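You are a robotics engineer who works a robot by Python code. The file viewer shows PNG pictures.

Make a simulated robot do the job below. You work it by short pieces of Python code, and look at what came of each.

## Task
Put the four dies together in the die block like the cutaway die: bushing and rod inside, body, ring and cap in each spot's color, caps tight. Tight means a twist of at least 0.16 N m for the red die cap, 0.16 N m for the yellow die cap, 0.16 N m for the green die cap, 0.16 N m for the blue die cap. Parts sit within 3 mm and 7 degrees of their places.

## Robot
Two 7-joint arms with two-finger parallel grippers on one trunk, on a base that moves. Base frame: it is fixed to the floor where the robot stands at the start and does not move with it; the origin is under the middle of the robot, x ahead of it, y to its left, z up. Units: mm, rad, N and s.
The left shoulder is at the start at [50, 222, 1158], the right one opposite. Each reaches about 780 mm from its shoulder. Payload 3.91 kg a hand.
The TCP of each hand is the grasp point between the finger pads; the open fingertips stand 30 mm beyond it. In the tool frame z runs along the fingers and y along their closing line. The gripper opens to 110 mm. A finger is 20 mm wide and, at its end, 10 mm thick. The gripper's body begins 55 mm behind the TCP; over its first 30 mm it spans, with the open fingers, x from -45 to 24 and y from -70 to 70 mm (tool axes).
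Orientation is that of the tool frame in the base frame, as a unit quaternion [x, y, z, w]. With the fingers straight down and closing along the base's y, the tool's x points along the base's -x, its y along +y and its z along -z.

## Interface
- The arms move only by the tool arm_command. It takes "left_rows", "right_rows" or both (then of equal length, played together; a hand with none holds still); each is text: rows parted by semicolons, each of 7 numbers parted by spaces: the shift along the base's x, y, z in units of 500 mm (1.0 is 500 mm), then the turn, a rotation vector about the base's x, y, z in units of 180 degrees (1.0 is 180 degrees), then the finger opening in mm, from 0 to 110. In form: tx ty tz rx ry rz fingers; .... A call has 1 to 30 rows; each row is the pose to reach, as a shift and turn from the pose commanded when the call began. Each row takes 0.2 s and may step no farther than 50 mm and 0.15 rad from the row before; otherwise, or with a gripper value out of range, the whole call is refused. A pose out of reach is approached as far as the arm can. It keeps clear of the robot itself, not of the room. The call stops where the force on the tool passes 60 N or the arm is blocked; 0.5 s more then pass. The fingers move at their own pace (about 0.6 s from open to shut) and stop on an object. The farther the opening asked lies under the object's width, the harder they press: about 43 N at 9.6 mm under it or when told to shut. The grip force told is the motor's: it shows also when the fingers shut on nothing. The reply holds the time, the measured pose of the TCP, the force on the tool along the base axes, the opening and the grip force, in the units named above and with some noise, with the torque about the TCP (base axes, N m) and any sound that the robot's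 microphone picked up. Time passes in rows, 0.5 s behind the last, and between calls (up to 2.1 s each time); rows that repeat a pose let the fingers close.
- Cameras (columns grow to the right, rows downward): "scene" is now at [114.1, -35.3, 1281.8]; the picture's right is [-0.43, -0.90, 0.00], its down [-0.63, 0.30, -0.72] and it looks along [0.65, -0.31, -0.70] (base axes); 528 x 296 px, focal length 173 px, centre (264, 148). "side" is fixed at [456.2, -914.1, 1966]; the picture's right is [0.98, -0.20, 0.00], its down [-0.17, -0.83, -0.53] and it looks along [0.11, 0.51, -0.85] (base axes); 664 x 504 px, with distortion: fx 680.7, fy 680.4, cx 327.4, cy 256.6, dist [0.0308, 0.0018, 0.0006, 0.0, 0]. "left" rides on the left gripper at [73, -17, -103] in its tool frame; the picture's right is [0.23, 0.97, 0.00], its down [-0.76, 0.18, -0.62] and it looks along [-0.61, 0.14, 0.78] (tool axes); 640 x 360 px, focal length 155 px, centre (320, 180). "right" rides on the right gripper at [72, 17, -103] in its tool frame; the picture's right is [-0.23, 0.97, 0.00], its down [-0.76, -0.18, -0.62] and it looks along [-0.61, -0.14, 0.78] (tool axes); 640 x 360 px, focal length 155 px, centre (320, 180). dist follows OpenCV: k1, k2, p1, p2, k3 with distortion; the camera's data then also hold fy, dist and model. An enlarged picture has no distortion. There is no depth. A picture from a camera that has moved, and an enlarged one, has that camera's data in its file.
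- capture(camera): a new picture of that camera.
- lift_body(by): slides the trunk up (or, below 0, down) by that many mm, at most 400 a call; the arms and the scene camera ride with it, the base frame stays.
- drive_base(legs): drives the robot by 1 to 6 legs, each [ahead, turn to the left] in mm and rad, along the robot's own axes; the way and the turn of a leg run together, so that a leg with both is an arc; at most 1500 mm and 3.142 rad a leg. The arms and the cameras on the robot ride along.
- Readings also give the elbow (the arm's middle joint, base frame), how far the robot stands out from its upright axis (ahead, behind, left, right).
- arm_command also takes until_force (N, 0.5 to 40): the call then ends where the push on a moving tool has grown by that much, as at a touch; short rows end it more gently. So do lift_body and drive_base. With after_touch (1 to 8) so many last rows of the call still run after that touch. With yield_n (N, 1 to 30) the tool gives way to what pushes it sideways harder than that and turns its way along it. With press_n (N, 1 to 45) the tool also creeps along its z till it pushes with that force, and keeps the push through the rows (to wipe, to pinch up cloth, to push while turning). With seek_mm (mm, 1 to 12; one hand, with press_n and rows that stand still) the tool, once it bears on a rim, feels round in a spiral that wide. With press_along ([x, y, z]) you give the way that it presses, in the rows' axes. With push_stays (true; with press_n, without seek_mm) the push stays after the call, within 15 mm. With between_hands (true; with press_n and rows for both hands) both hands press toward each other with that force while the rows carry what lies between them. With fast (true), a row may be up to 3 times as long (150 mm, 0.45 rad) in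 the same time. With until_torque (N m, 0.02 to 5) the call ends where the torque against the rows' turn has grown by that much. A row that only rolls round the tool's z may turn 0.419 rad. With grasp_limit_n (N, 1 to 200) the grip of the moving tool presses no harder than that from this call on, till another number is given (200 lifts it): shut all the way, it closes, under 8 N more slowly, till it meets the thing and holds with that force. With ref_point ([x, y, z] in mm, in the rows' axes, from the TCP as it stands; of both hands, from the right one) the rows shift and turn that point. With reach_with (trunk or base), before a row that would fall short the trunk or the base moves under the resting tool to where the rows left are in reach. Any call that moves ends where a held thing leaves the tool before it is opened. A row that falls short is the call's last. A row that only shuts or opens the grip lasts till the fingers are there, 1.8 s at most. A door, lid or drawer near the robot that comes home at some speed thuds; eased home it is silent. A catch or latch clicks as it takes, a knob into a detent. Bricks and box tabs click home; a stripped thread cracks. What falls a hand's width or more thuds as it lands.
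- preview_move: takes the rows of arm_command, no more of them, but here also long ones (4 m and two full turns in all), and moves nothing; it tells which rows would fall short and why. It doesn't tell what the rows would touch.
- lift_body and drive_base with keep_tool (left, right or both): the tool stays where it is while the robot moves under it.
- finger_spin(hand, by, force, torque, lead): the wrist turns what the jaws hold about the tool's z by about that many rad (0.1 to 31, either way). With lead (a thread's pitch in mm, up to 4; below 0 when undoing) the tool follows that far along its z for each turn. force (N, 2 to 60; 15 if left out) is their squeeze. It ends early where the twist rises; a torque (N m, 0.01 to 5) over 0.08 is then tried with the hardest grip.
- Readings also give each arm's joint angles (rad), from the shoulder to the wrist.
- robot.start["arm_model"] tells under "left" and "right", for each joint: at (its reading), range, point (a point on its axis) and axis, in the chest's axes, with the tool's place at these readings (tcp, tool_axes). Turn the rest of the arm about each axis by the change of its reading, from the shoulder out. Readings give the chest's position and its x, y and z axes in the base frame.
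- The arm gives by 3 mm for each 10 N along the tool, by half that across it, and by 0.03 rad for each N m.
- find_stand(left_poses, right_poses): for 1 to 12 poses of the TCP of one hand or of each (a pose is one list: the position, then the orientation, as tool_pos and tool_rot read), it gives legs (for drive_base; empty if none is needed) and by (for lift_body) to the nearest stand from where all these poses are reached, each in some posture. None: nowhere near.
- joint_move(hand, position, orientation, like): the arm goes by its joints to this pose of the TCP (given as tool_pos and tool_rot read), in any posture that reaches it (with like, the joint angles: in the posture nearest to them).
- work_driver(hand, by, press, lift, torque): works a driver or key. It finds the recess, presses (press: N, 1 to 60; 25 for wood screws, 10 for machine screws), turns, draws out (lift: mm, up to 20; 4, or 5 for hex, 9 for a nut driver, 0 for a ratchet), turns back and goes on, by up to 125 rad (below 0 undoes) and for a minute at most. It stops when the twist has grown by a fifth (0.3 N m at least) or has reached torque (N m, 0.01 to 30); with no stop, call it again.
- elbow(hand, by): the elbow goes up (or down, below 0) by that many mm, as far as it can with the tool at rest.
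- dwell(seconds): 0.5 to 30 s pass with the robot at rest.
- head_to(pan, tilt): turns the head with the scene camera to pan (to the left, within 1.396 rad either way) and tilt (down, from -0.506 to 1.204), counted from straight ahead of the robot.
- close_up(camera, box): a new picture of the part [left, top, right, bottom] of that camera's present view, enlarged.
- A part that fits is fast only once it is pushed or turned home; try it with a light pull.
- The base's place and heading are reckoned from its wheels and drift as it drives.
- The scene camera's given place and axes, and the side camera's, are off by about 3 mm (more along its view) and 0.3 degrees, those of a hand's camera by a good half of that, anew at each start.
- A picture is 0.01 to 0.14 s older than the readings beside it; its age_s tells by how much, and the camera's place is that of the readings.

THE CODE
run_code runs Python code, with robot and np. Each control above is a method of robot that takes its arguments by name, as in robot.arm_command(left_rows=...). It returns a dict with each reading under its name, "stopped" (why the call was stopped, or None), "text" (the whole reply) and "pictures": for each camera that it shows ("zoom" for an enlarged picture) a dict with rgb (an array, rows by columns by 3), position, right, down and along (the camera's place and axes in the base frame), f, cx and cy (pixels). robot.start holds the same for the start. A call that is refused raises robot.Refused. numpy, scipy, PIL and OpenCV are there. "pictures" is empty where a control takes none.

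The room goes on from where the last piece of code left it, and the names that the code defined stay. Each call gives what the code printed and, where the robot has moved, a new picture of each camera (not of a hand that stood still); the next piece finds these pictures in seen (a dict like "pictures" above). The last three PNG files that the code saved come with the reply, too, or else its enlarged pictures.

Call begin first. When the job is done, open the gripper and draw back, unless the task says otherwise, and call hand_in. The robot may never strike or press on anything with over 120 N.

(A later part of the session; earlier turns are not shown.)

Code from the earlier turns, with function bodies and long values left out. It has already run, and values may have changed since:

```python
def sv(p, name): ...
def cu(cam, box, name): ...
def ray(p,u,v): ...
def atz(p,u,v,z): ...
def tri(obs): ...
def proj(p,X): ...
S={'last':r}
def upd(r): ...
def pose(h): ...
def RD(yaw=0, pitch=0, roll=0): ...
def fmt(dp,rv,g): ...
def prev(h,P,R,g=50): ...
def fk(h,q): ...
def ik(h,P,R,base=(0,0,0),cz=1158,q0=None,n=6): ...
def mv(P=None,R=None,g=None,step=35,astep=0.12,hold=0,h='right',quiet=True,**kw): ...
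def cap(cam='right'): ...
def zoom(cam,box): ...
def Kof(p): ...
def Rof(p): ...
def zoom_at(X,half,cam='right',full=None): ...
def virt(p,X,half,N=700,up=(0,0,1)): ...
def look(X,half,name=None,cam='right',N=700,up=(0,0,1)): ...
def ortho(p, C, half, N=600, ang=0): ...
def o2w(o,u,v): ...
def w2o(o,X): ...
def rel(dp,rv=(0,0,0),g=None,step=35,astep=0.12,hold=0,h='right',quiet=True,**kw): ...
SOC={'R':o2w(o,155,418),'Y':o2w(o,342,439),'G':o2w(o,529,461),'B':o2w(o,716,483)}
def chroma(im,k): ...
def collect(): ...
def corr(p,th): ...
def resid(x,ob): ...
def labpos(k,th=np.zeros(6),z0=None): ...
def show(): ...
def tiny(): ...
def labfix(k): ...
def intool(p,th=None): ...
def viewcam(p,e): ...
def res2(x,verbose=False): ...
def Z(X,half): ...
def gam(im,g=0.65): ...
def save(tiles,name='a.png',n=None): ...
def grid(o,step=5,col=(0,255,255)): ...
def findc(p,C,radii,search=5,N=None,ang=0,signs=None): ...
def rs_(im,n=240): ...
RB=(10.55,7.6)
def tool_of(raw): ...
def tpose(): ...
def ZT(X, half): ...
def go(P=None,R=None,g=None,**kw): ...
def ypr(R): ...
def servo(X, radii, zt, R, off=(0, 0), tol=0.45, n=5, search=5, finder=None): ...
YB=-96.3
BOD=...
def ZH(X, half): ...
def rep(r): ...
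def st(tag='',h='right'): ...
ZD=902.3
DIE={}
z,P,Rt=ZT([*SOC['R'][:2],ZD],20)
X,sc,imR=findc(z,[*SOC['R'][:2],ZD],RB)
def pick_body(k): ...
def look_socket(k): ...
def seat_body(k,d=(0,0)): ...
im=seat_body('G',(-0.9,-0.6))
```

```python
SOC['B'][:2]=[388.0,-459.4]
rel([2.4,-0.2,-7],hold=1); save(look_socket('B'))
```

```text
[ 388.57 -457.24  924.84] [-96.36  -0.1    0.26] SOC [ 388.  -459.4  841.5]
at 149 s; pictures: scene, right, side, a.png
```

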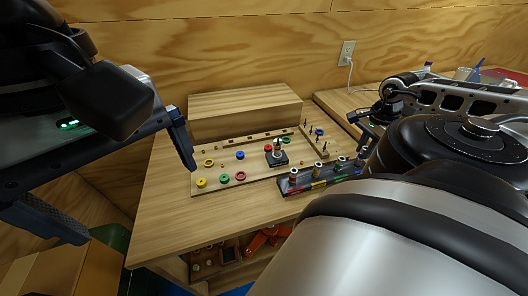

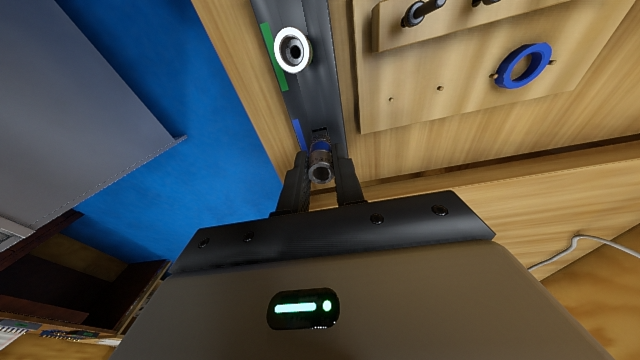

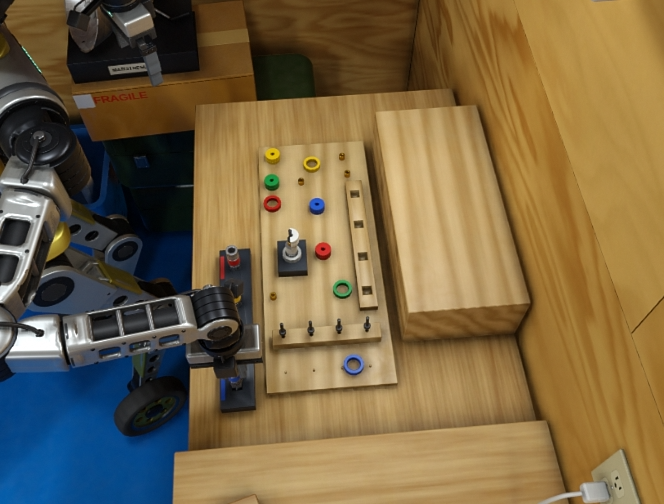

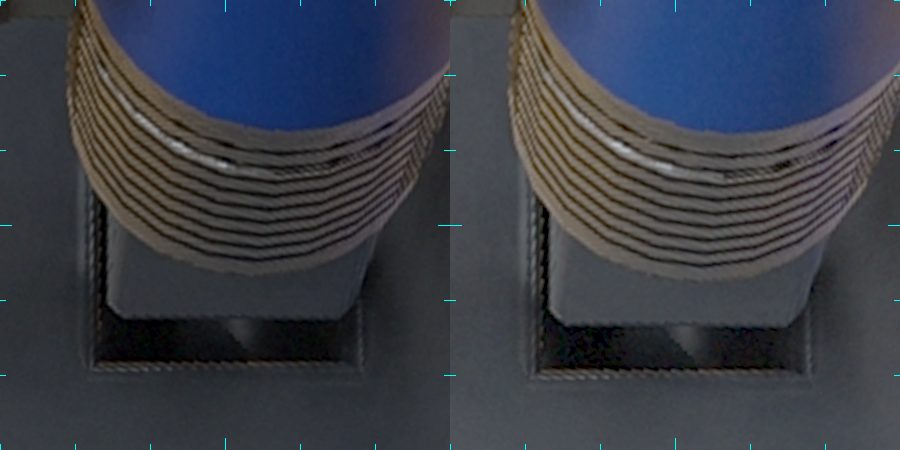

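```python
def seat_body(k,d=(0,0)):
    rel([d[0],d[1],-3],hold=1,until_force=5)
    r=rel([0,0,-26],step=2,until_force=6); st('seat')
    P,_=tpose(); print(P)
    if not(901<P[2]<906): print('NOT SEATED'); return None
    rel([0,0,0],g=44,hold=2); rel([0,0,45],step=20,hold=1)
    C=[*SOC[k][:2],ZD]; z,P,Rt=ZT(C,20); X,sc,im=findc(z,C,RB); print(k,'top',X,sc); DIE[k]=X
    return im
im=seat_body('B',(-0.2,-0.4))
if im is not None:
    go([390,-455,1000]); go([520,-120,1000],RD(YB),g=100); go([560,-70,940],RD(YB),hold=1); st()
    z,P,Rt=ZT([570,-60,840],400); save([grid(ortho(z,[590,-60,841],130,900),10)])
```

```text
>> ['stopped in row 11 (right hand): the force on the tool change']
seat P [ 387.3 -458.2  903.7] ypr [-96.2  -0.    0.7] F [0.6, 0.7, 1.2] M [0.0, -0.01, -0.04] w 21.2 gf 43.4
[ 387.01 -458.76  903.35]
B top [ 389.1 -458.7  902.3] 0.4510164260864258
 P [560.8 -68.3 940.5] ypr [-96.3   0.2  -0.1] F [0.3, 0.4, 0.7] M [0.03, 0.03, 0.01] w 99.4 gf 0.1
at 161 s; pictures: scene, right, side, a.png
```

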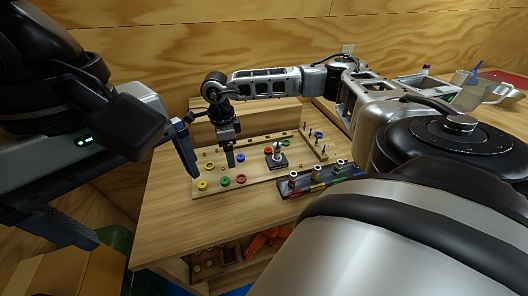

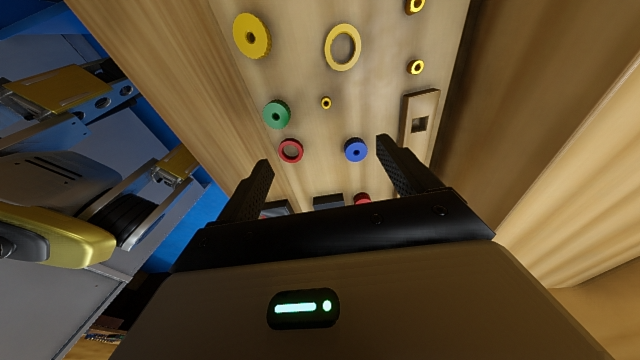

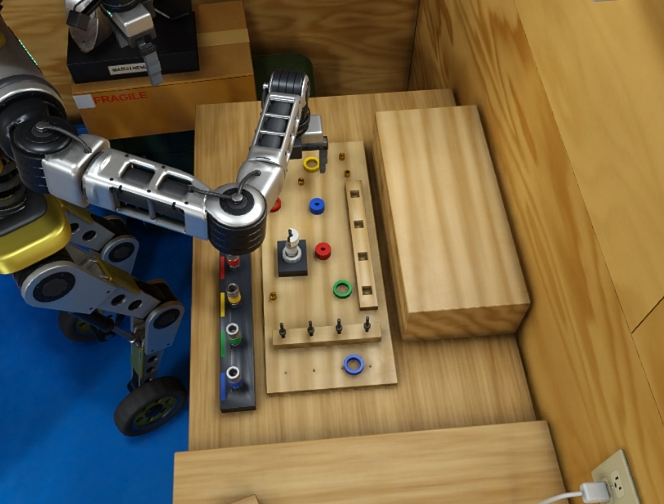

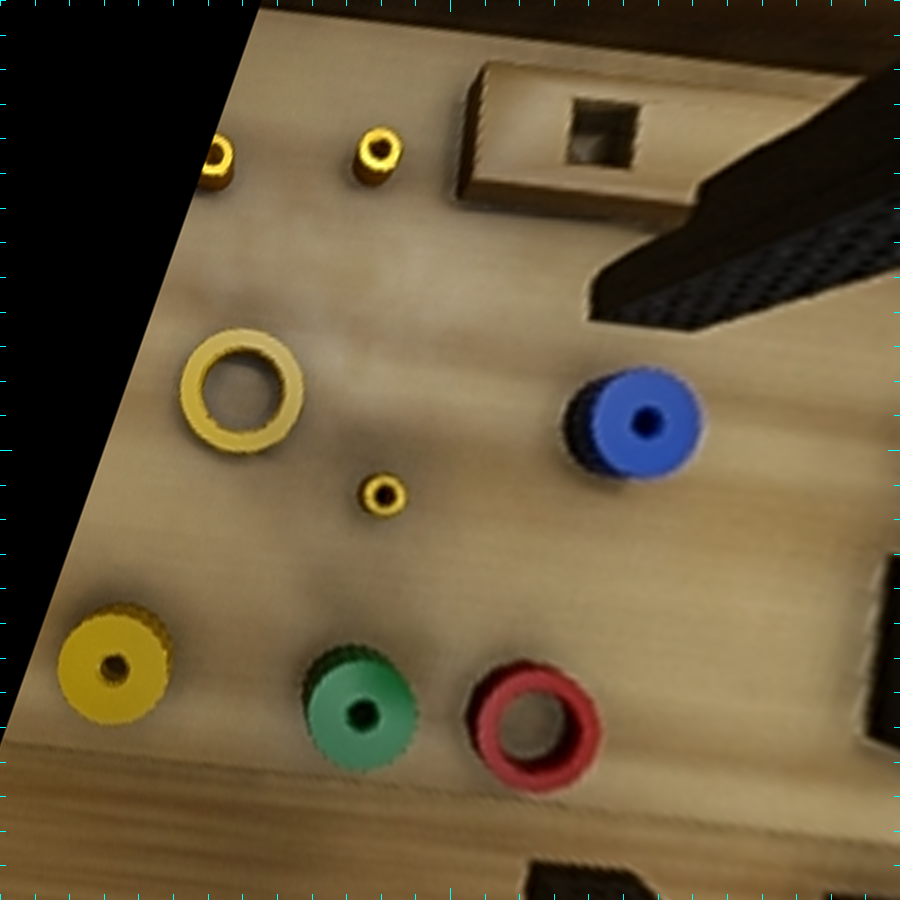

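```python
oo=ortho(z,[590,-60,841],130,900)
OB={'yring':o2w(oo,242,390),'rring':o2w(oo,538,729),'bu3':o2w(oo,384,494),'bu2':o2w(oo,380,149),'gcap':o2w(oo,362,714),'bcap':o2w(oo,646,423),'ycap':o2w(oo,114,668)}
print(OB)
V1={k:ZT(X,24)[0] for k,X in OB.items()}
go([575,-60,940],RD(-186),hold=1); st()
V2={k:ZT(X,24)[0] for k,X in OB.items()}
save([grid(ortho(V[k],OB[k],22,440)) for V in (V1,V2) for k in ('rring','gcap','bu3')],n=3)
```

```text
{'yring': array([607.33,   0.09, 841.  ]), 'rring': array([509.4 , -85.42, 841.  ]), 'bu3': array([577.29, -40.93, 841.  ]), 'bu2': array([676.96, -39.78, 841.  ]), 'gcap': array([513.73, -34.58, 841.  ]), 'bcap': array([ 597.8 , -116.62,  841.  ]), 'ycap': array([527.02,  37.07, 841.  ])}
 P [575.9 -60.8 940.6] ypr [174.2   0.2   0.2] F [-1.4, 1.1, 0.2] M [0.02, -0.01, -0.03] w 99.4 gf 0.0
at 164 s; pictures: scene, right, side, a.png
```

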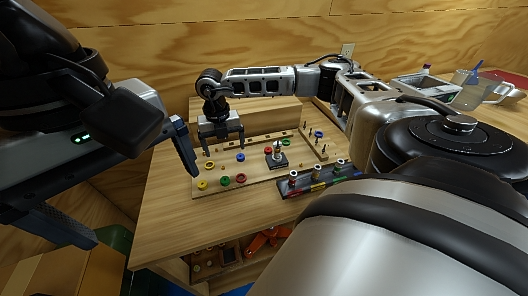

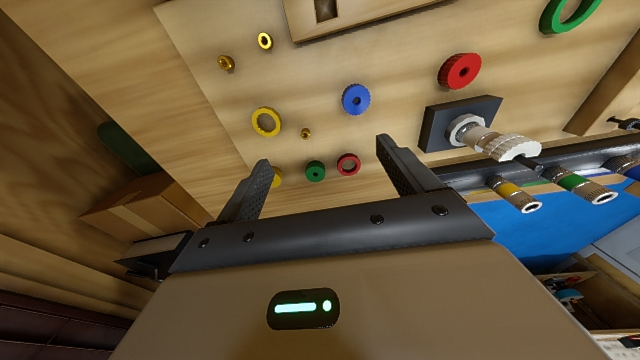

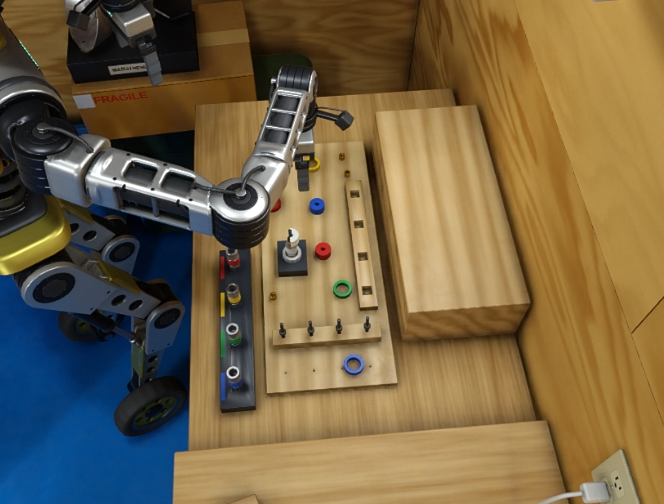

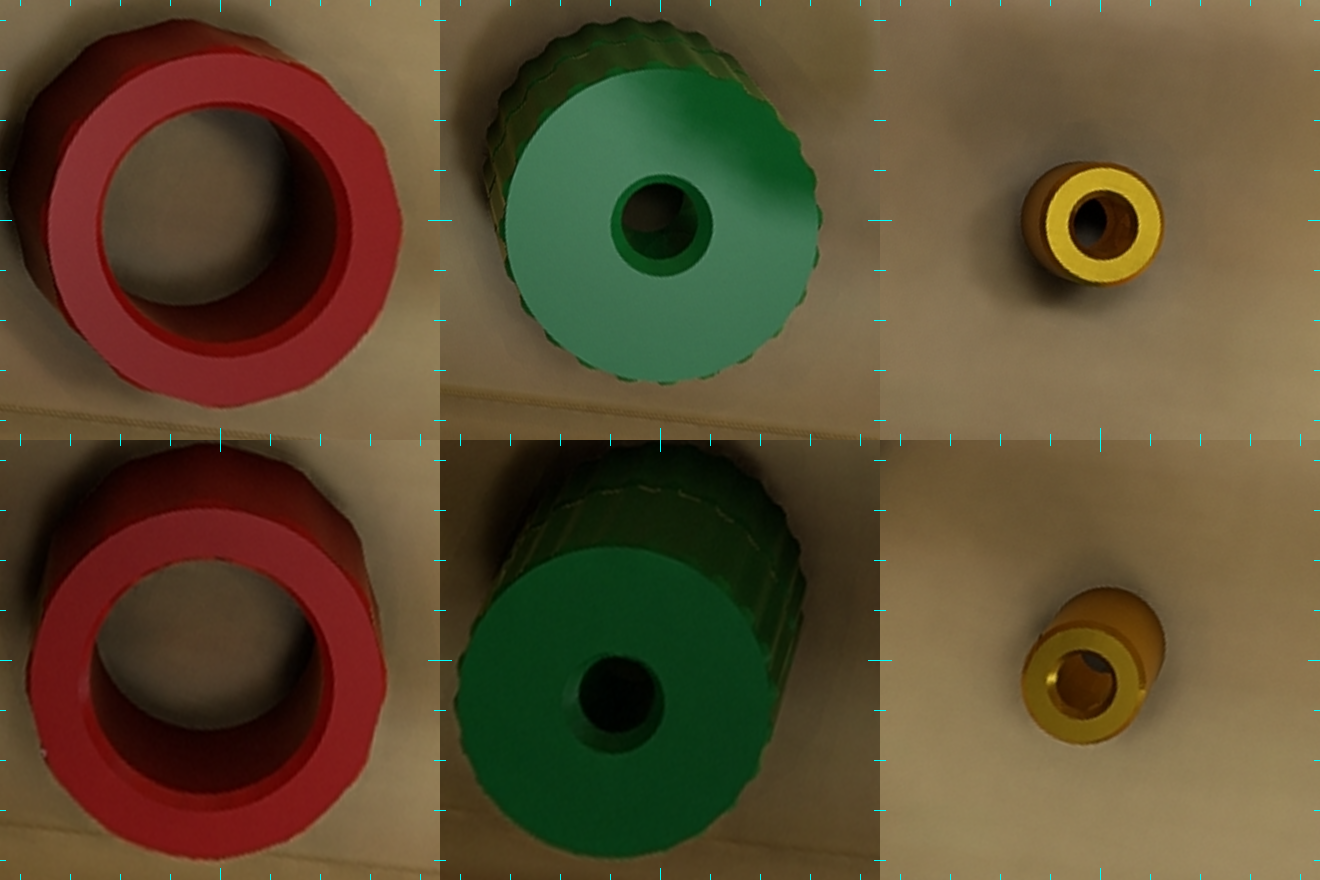

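```python
RAD={'ring':(17.5,12.75),'cap':(15.4,5.05),'bu':(5.6,3.3)}
def typ(k): return 'ring' if 'ring' in k else 'cap' if 'cap' in k else 'bu'
tiles=[]
for k in OB:
    if k=='ycap': continue
    X=OB[k].copy()
    for it in range(2):
        ob=[]
        for V in (V1,V2):
            X_,sc,im=findc(V[k],X,RAD[typ(k)],7); ob.append((V[k],*proj(V[k],X_)))
            if it: tiles.append(rs_(im,200))
        X,res=tri(ob)
    print(k,X,res,round(sc,2)); OB[k]=X
# board level from the red ring's lower inner edge
o1=ortho(V1['rring'],[509.4,-85.42,841],22,440); o2=ortho(V2['rring'],[509.4,-85.42,841],22,440)
save(tiles,n=6)
```

```text
yring [606.64   0.06 844.94] [0.2, 0.2] 0.46
rring [510.01 -83.98 845.11] [0.04, 0.04] 0.45
bu3 [576.85 -40.22 846.66] [0.15, 0.15] 0.61
bu2 [674.22 -38.77 846.73] [0.24, 0.24] 0.8
gcap [517.   -32.86 851.62] [0.05, 0.05] 0.32
bcap [ 596.84 -110.14  852.41] [0.1, 0.1] 0.37
at 164 s; pictures: a.png
```

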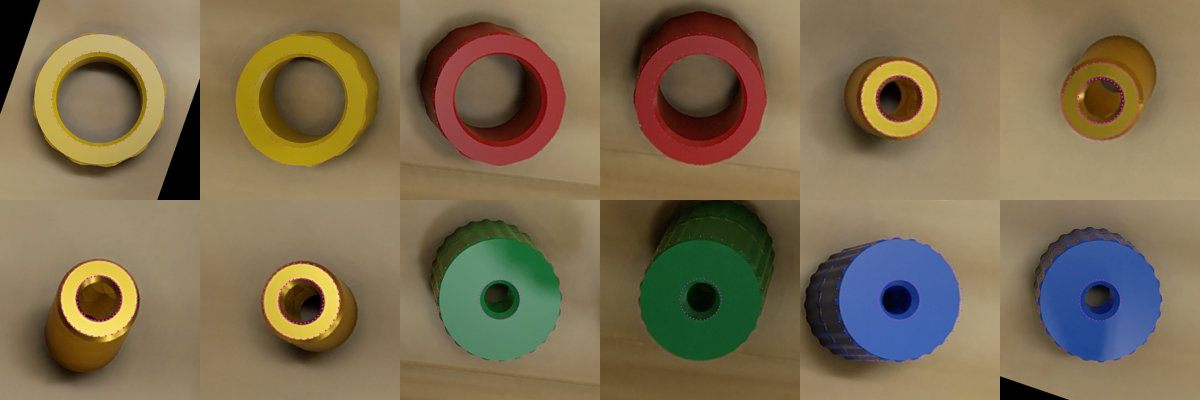

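```python
RAD={'ring':(17.2,12.5),'cap':(14.7,4.8),'bu':(5.45,3.2)}
go([556,-78,900],RD(YB),g=5); go([556,-78,872],RD(YB),hold=1); print(tpose()[0])
r=rel([0,0,-12],step=1,until_force=3); st('touch'); print(tpose()[0])
rel([0,0,30],g=54,hold=1)
go([*OB['rring'][:2],890],RD(YB),hold=1)
X,P,im=servo(OB['rring'],RAD['ring'],890,RD(YB),tol=0.8,n=3); save([im])
```

```text
[556.42 -77.82 872.03]
  >> ['stopped in row 12 (right hand): the force on the tool change']
touch P [557.2 -78.  861.5] ypr [-96.2  -0.2  -0.3] F [-0.9, -0.2, 0.5] M [-0.03, -0.03, -0.03] w 5.6 gf 0.0
[556.88 -79.   861.59]
 servo 0 X [506.56 -80.53 845.11] sc 0.17 err [-4.01  3.37  0.26] rot [ 0.08 -0.09 -0.19]
LOW SCORE
at 173 s; pictures: scene, right, side, a.png
```

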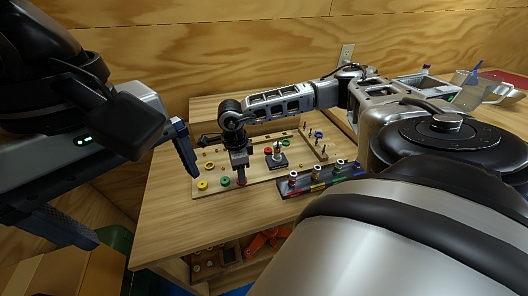

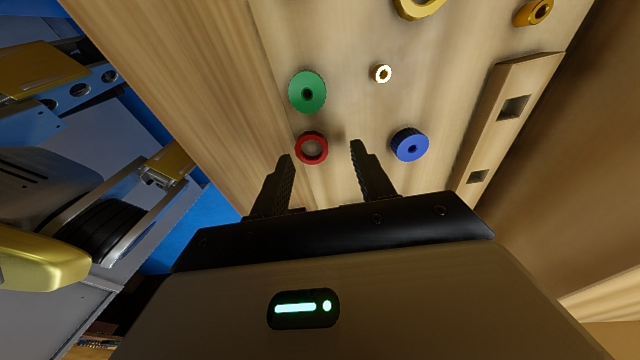

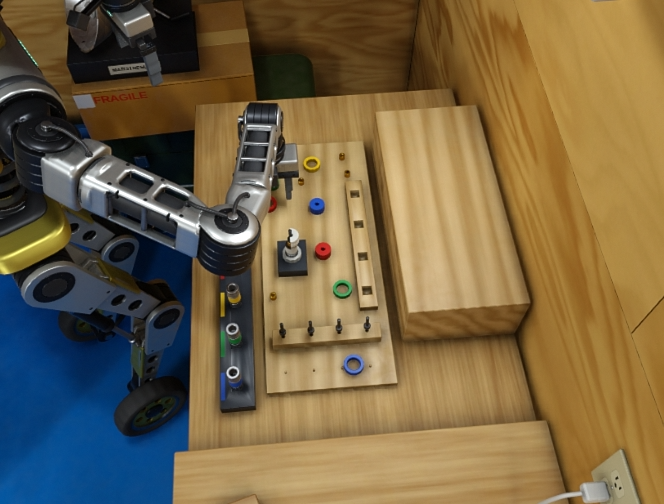

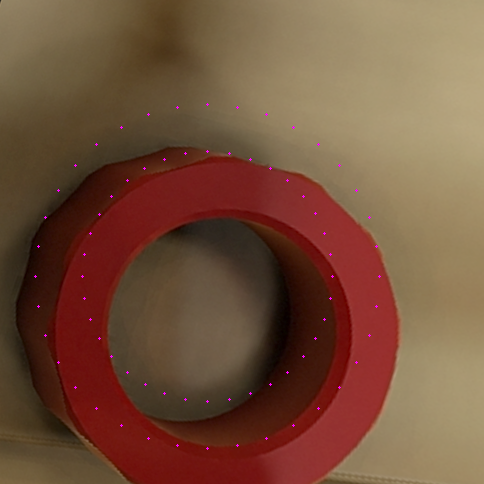

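```python
ZT0=861.7
def in_hand(zt,radii,x0=0,search=4):
    C=[x0,0,zt]; zh=ZH(C,max(radii)+6); X,sc,im=findc(zh,C,radii,search); return X,sc,im
def pick(X,radii,R,zg,gopen,zpre=None,gl=None,tol=0.6):
    zpre=zpre or X[2]+30+12
    X,P,im=servo(X,radii,zpre,R,tol=0.9,n=3)
    r=rel([0,0,zg-P[2]],step=8,hold=1,until_force=5); assert not r['stopped']
    X,P,im=servo(X,radii,zg,R,tol=tol,n=4,search=3)
    rel([0,0,0],g=0,hold=4,**({'grasp_limit_n':gl} if gl else {})); st('grip')
    P,_=tpose(); zt=X[2]-P[2]
    r=rel([0,0,30],step=10,hold=1,until_force=10); assert not r['stopped']
    H,sc,im=in_hand(zt,radii); print('in hand',H,round(sc,2)); st('lifted')
    return H,im
H,im=pick(np.array([501,-82.5,845.]),RAD['ring'],RD(YB),864,54,zpre=890); save([im])
```

```text
servo 0 X [500.75 -82.55 845.  ] sc 0.58 err [-9.82  1.35  0.26] rot [ 0.08 -0.09 -0.19]
 servo 1 X [500.8 -82.  845. ] sc 0.54 err [ 0.59 -0.22  1.48] rot [ 0.06 -0.14 -0.22]
 servo 0 X [501.15 -80.95 845.  ] sc 0.48 err [0.71 0.38 0.52] rot [ 0.06 -0.1  -0.29]
 servo 1 X [499.5 -83.2 845. ] sc 0.55 err [ 0.26 -1.05 -1.18] rot [-0.38  0.1   0.36]
 servo 2 X [500.75 -81.65 845.  ] sc 0.52 err [ 0.44  1.08 -0.95] rot [ 0.28  0.12 -0.1 ]
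 servo 3 X [501.5 -80.2 845. ] sc 0.46 err [0.09 0.8  0.38] rot [ 0.24  0.18 -0.03]
grip P [500.9 -81.5 864.5] ypr [-96.2  -0.2  -0.1] F [0.3, 0.1, 0.4] M [-0.02, -0.03, -0.01] w 34.8 gf 43.2
in hand [  0.35   0.35 -19.58] 0.55
lifted P [501.  -81.6 895.2] ypr [-96.2  -0.2   0.1] F [-0.3, -0.4, -0.1] M [-0.03, 0.0, -0.01] w 34.8 gf 43.1
at 180 s; pictures: scene, right, side, a.png
```

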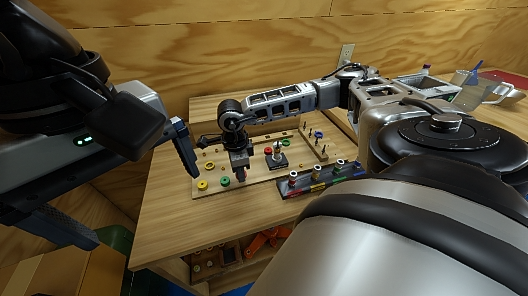

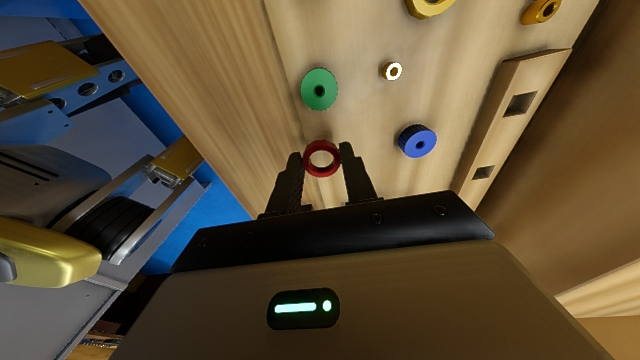

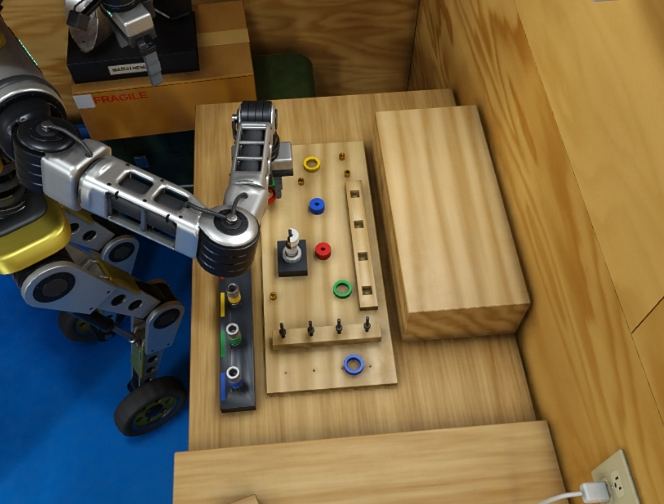

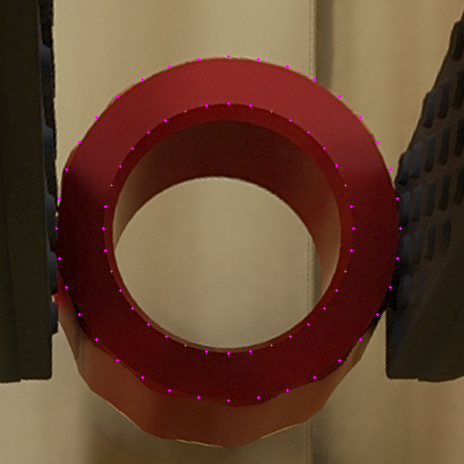

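```python
def toff(H): return (-H[0],H[1])   # hand frame -> tool x,y
def over(k,H,zhi,zlo,R=None):
    R=R or RD(YB)
    p,_=tpose()
    if p[2]<zhi-5: go([p[0],p[1],zhi])
    C=DIE[k].copy(); go([*C[:2],zhi],R,hold=1)
    X,P,im=servo(C,RB,zhi,R,off=toff(H),tol=0.8,n=3); 
    DIE[k]=(X+DIE[k])/2
    rel([0,0,zlo-P[2]],step=20,hold=1)
    z,P,Rt=ZT(X,24); X2,sc,im2=findc(z,X,RB,3); want=X2-R.apply([*toff(H),0])
    print('low: P',P,'X',X2,round(sc,2),'err by picture',(want-P)[:2],'by pose',(DIE[k]-R.apply([*toff(H),0])-P)[:2])
    return im,im2,virt(z,X,25,400,up=(0,0,1))['rgb']
ims=over('R',H,995,940); save([rs_(i,400) for i in ims])
```

```text
servo 0 X [ 415.21 -220.54  902.3 ] sc 0.61 err [-1.56 -1.59 -1.86] rot [-0.12  0.18 -0.16]
 servo 1 X [ 415.41 -220.34  902.3 ] sc 0.65 err [-0.71  0.14  0.45] rot [-0.03  0.1   0.01]
low: P [ 415.42 -220.26  938.73] X [ 415.61 -219.94  902.3 ] 0.21 err by picture [-0.12  0.7 ] by pose [0.18 0.8 ]
at 184 s; pictures: scene, right, side, a.png
```

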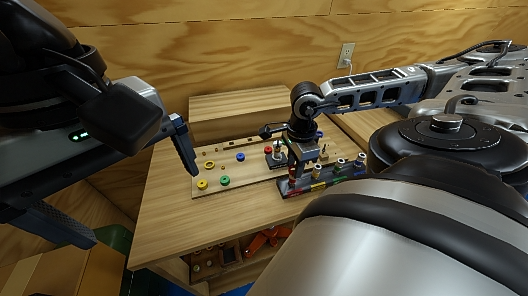

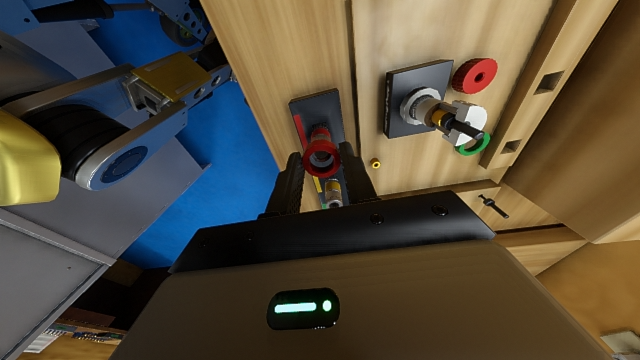

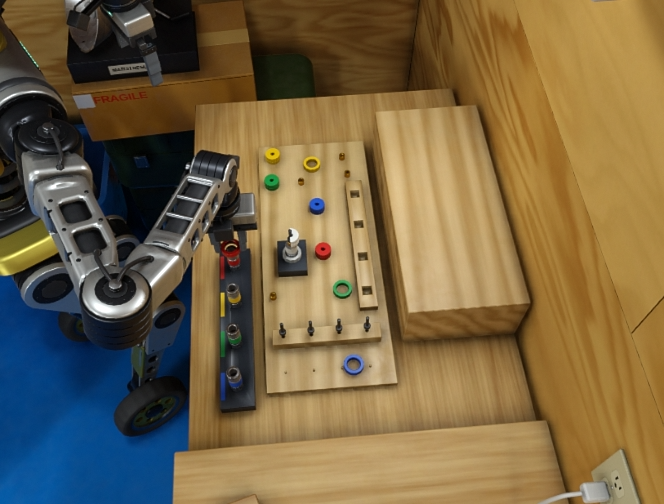

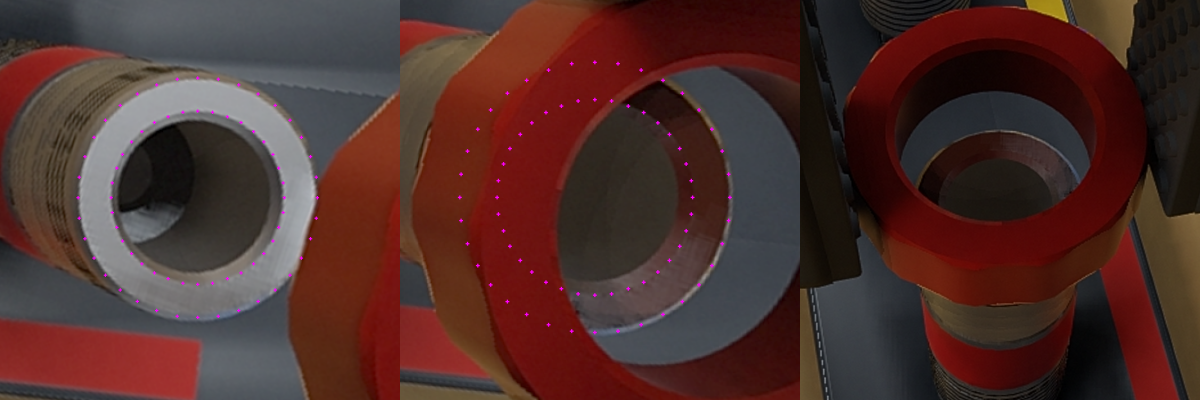

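```python
r=rel([0,0.6,-2],hold=1,until_force=4)
r=rel([0,0,-16],step=2,until_force=4); st('a')
if not r['stopped']:
    r=rel([0,0,-52],step=3,until_force=5); st('b')
print(tpose()[0])
z,P,Rt=ZT([*DIE['R'][:2],865],45); save([virt(z,[*DIE['R'][:2],865],45,500)])
```

```text
a P [ 416.3 -220.   921.6] ypr [-96.2   0.    0.2] F [1.0, -0.2, -0.8] M [0.01, -0.02, -0.02] w 34.8 gf 42.6
  >> ['stopped in row 18 (right hand): the force on the tool change']
b P [ 415.4 -218.6  874.6] ypr [-96.2   0.    0.2] F [0.1, 1.9, 1.1] M [0.03, -0.01, 0.0] w 34.8 gf 43.2
[ 416.44 -218.8   875.11]
at 191 s; pictures: scene, right, side, a.png
```

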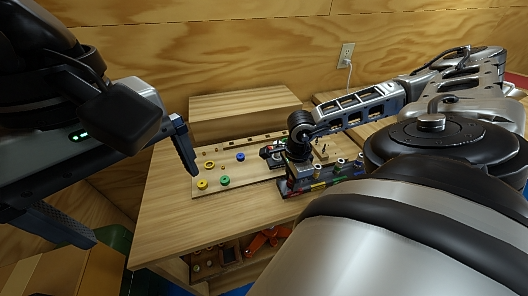

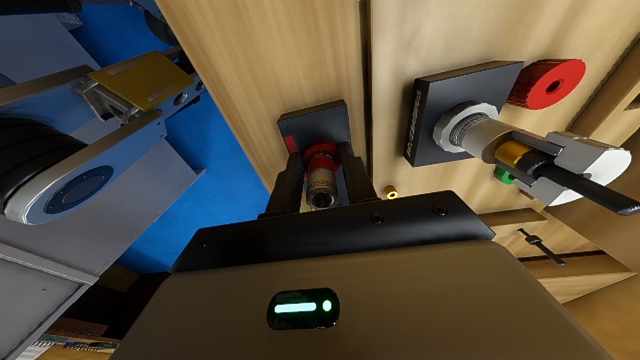

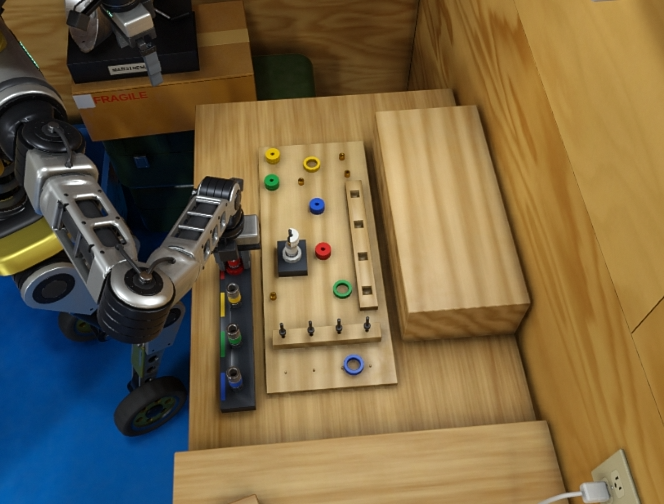

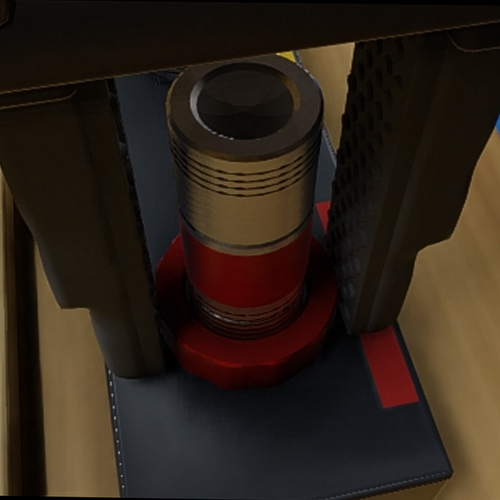

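```python
def release(g,up):
    rel([0,0,0],g=g,hold=2); r=rel([0,0,up],step=20,until_force=8); assert not r['stopped']
def put_ring(k,H):
    ims=over(k,H,995,940)
    z,P,Rt=ZT(DIE[k],24); X2,sc,_=findc(z,DIE[k],RB,3); R=RD(YB)
    e=(0.7*X2+0.3*DIE[k]-R.apply([*toff(H),0])-P); 
    if np.hypot(*e[:2])>2.5: print('large error',e); return False,ims
    r=rel([e[0],e[1],938-P[2]],hold=1,until_force=4)
    r=rel([0,0,-16],step=2,until_force=4); st('a')
    if r['stopped']: return False,ims
    r=rel([0,0,-52],step=3,until_force=5); st('b'); P,_=tpose(); zb=P[2]+H[2]-13; print('ring bottom',zb)
    if zb>844.5: return False,ims
    release(50,75); return True,ims
def travel(X,R,g,zt,zsafe=995):
    p,_=tpose()
    if p[2]<zsafe-5: go([p[0],p[1],zsafe])
    go([X[0],X[1],zsafe],R,g=g); go([X[0],X[1],zt],R,step=25,hold=1)
release(50,75)
travel(OB['yring'],RD(YB),52,890)
H,im=pick(OB['yring'],RAD['ring'],RD(YB),864,52,zpre=890)
ok,ims=put_ring('Y',H); print(ok); save([rs_(i,300) for i in (im,)+ims])
```

```text
servo 0 X [607.69   2.21 844.94] sc 0.62 err [-0.83  1.88  0.04] rot [-0.09  0.32  0.04]
 servo 1 X [607.14   1.36 844.94] sc 0.62 err [ 0.15 -0.21  0.42] rot [ 0.03 -0.11  0.11]
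 servo 0 X [607.09   1.51 844.94] sc 0.52 err [ 0.82  1.3  -0.08] rot [-0.05 -0.08  0.11]
 servo 1 X [606.94   2.06 844.94] sc 0.54 err [ 0.12 -0.25  0.16] rot [ 0.02 -0.15  0.04]
grip P [607.2   2.7 863.7] ypr [-96.3   0.1  -0.2] F [-0.1, 0.4, -0.6] M [-0.04, 0.02, -0.04] w 34.0 gf 43.3
in hand [  0.35   0.35 -19.  ] 0.49
lifted P [608.2   2.8 892.8] ypr [-96.3   0.1  -0.2] F [-0.5, 0.5, -0.1] M [-0.01, -0.05, 0.04] w 34.0 gf 43.4
 servo 0 X [ 407.94 -298.8   902.3 ] sc 0.60 err [-0.42 -1.06  0.03] rot [-0.02  0.05  0.04]
 servo 1 X [ 407.34 -299.8   902.3 ] sc 0.63 err [-0.82 -0.1   0.02] rot [-0.06  0.1  -0.01]
 servo 2 X [ 407.34 -299.5   902.3 ] sc 0.64 err [-0.86  0.3   0.01] rot [-0.04  0.11  0.05]
low: P [ 407.61 -299.07  937.89] X [ 407.94 -298.6   902.3 ] 0.17 err by picture [0.03 0.85] by pose [-0.87  0.05]
a P [ 405.8 -298.4  923.8] ypr [-96.3   0.    0. ] F [-0.9, 0.2, -0.6] M [0.01, 0.0, 0.02] w 34.0 gf 43.4
  >> ['stopped in row 18 (right hand): the force on the tool change']
b P [ 407.3 -299.1  874.1] ypr [-96.3   0.    0. ] F [0.8, 0.0, 0.8] M [0.01, 0.04, -0.02] w 34.0 gf 43.3
ring bottom 842.3916082425577
True
at 222 s; pictures: scene, right, side, a.png
```

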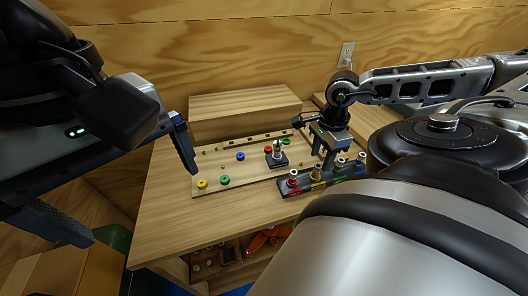

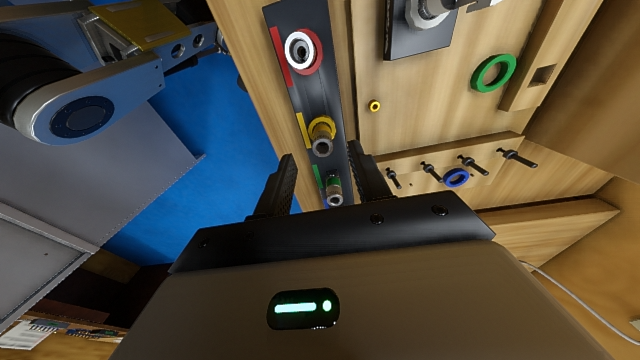

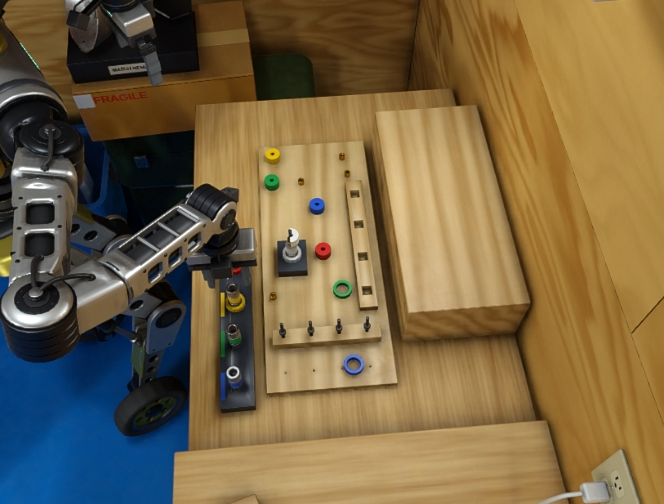

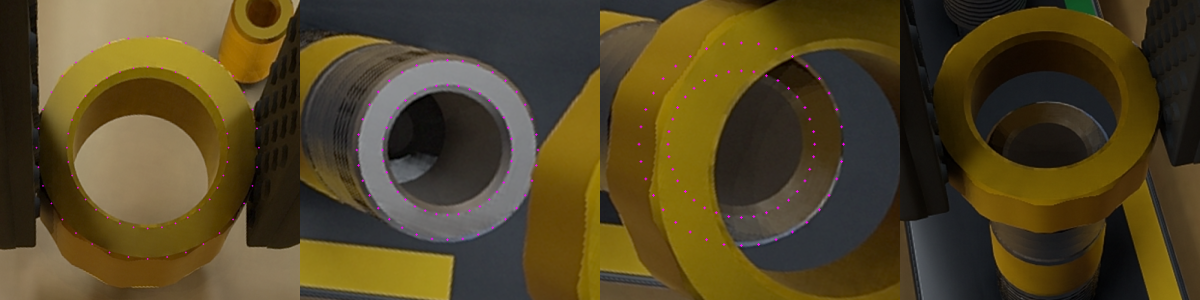

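```python
go([407,-299,995]); go([570,-400,995],RD(-186),g=110,hold=1); st()
z,P,Rt=ZT([570,-400,840],400); oo=ortho(z,[570,-380,845],140,900); save([grid(oo,10)])
```

```text
P [ 573.6 -399.   993. ] ypr [174.   -0.2  -0.3] F [-0.1, -0.1, -0.4] M [0.02, 0.03, 0.0] w 109.9 gf 0.0
at 226 s; pictures: scene, right, side, a.png
```

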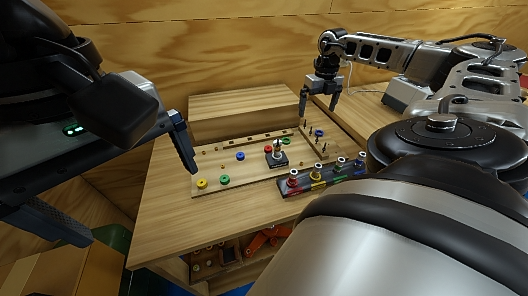

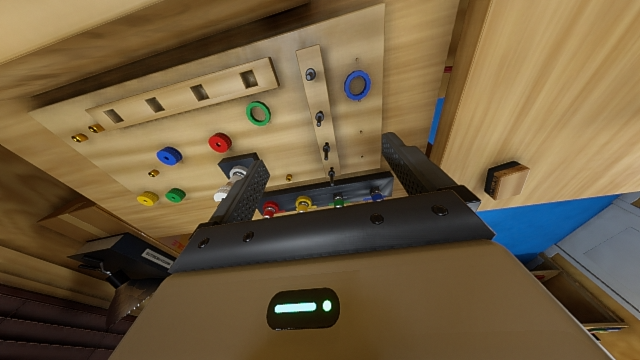

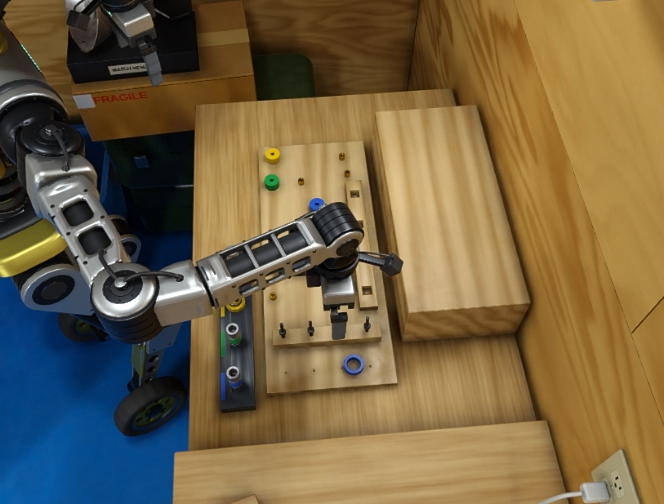

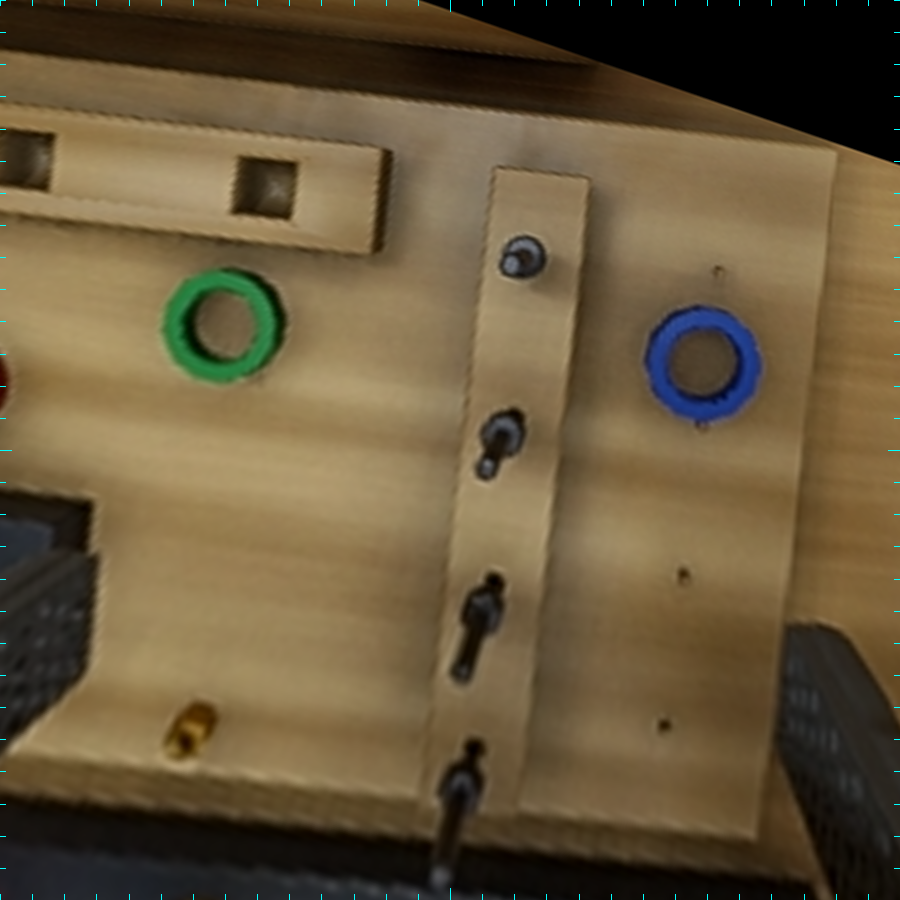

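```python
OB['gring']=o2w(oo,222,325); OB['bring']=o2w(oo,703,364)
Y2=-186.3
travel(OB['gring'],RD(Y2),50,890)
H,im=pick(OB['gring'],RAD['ring'],RD(Y2),864,50,zpre=890)
ok,ims=put_ring('G',H); print(ok); save([rs_(i,300) for i in (im,)+ims])
```

```text
servo 0 X [ 608.44 -308.82  845.  ] sc 0.63 err [-2.84  1.82  0.5 ] rot [0.25 0.09 0.18]
 servo 1 X [ 608.49 -307.07  845.  ] sc 0.63 err [ 0.48 -0.16 -0.07] rot [-0.09 -0.1   0.2 ]
 servo 0 X [ 608.34 -307.52  845.  ] sc 0.60 err [ 1.34 -0.02  0.31] rot [-0.25 -0.04  0.21]
 servo 1 X [ 609.49 -308.37  845.  ] sc 0.56 err [ 0.55 -0.59  1.07] rot [-0.12 -0.09 -0.2 ]
 servo 2 X [ 608.04 -308.62  845.  ] sc 0.61 err [-0.85 -0.07  0.26] rot [-0.14 -0.06 -0.38]
 servo 3 X [ 608.99 -307.97  845.  ] sc 0.54 err [ 0.08 -1.02  0.77] rot [0.03 0.39 0.21]
grip P [ 607.7 -307.5  862.9] ypr [173.6   0.    0. ] F [-0.5, 0.3, -0.1] M [0.02, -0.01, 0.0] w 34.4 gf 42.4
in hand [ -0.45   0.35 -18.51] 0.55
lifted P [ 608.5 -307.9  895.2] ypr [173.6   0.1  -0. ] F [0.1, 0.1, 0.0] M [0.02, 0.01, 0.0] w 34.4 gf 42.6
 servo 0 X [ 396.66 -379.76  902.3 ] sc 0.62 err [-0.19 -0.54 -0.8 ] rot [-0.03 -0.25  0.04]
low: P [ 396.41 -380.15  940.21] X [ 398.06 -379.06  902.3 ] 0.21 err by picture [1.25 0.68] by pose [0.25 0.13]
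a P [ 397.5 -379.1  920.2] ypr [-96.2  -0.1   0.2] F [0.4, 0.3, 0.0] M [0.0, 0.0, 0.0] w 34.4 gf 42.4
  >> ['stopped in row 18 (right hand): the force on the tool change']
b P [ 397.4 -379.1  872.4] ypr [-96.2  -0.1   0.2] F [-1.5, 0.3, 0.7] M [0.0, 0.01, -0.01] w 34.4 gf 42.9
ring bottom 842.1104037485255
True
at 252 s; pictures: scene, right, side, a.png
```

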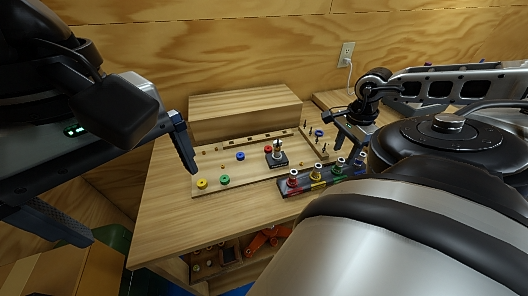

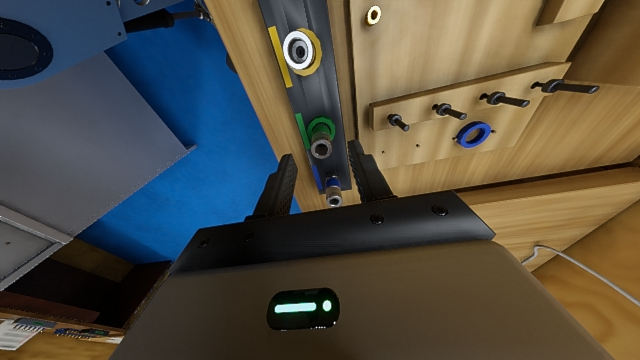

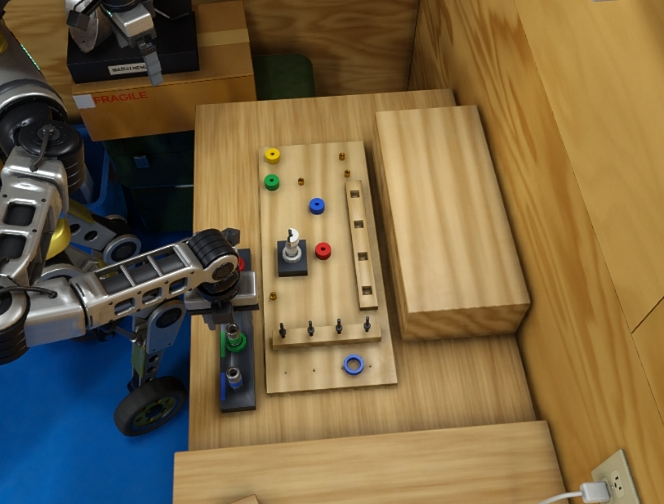

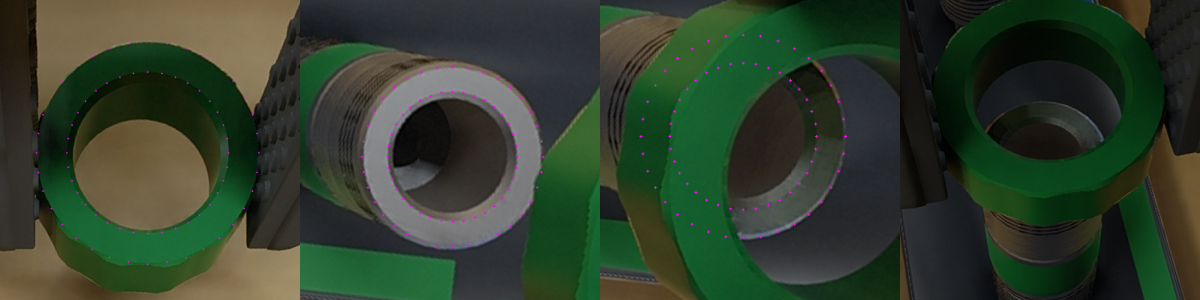

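```python
travel(OB['bring'],RD(Y2),46,940)
X,P,im=servo(OB['bring'],RAD['ring'],940,RD(Y2),tol=1.2,n=2)
r=rel([0,0,892-P[2]],step=12,until_force=5); assert not r['stopped']
H,im=pick(X,RAD['ring'],RD(Y2),864,46,zpre=892)
ok,ims=put_ring('B',H); print(ok); save([rs_(i,300) for i in (im,)+ims])
```

```text
servo 0 X [ 595.71 -459.66  845.  ] sc 0.70 err [-0.93 -2.08 -0.47] rot [0.32 0.16 0.24]
 servo 1 X [ 595.46 -460.31  845.  ] sc 0.71 err [-0.66 -0.23 -0.7 ] rot [-0.15  0.01 -0.17]
 servo 0 X [ 596.51 -461.26  845.  ] sc 0.64 err [0.27 0.33 1.33] rot [-0.12  0.07 -0.21]
 servo 0 X [ 596.86 -460.41  845.  ] sc 0.55 err [ 1.04 -1.79  0.  ] rot [-0.18 -0.03 -0.14]
 servo 1 X [ 596.11 -461.06  845.  ] sc 0.58 err [-0.01  0.58 -0.77] rot [-0.1   0.12 -0.1 ]
grip P [ 595.5 -461.4  865.4] ypr [173.9   0.1  -0.2] F [0.9, 0.0, 0.2] M [0.02, -0.01, 0.02] w 34.6 gf 43.1
in hand [  0.15   0.35 -19.67] 0.56
lifted P [ 597.3 -463.1  893.8] ypr [173.9   0.1  -0.2] F [-0.4, -0.8, -0.3] M [0.05, 0.01, 0.0] w 34.6 gf 43.6
 servo 0 X [ 388.2 -458.6  902.3] sc 0.57 err [-1.59  0.46 -0.32] rot [ 0.08 -0.02 -0.08]
 servo 1 X [ 388.4 -458.2  902.3] sc 0.53 err [-0.12  0.19  1.2 ] rot [ 0.05 -0.1   0.  ]
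low: P [ 388.45 -458.9   940.54] X [ 388.6 -459.6  902.3] 0.28 err by picture [-0.18 -0.51] by pose [-0.03  0.64]
a P [ 388.2 -457.   923.1] ypr [-96.5   0.    0. ] F [0.2, 1.1, 0.2] M [0.02, 0.01, 0.0] w 34.6 gf 43.1
  >> ['stopped in row 18 (right hand): the force on the tool change']
b P [ 388.6 -458.   873.9] ypr [-96.3  -0.2  -0.2] F [1.0, 0.3, 0.9] M [-0.04, 0.0, 0.01] w 34.6 gf 42.7
ring bottom 840.90369205244
True
at 283 s; pictures: scene, right, side, a.png
```

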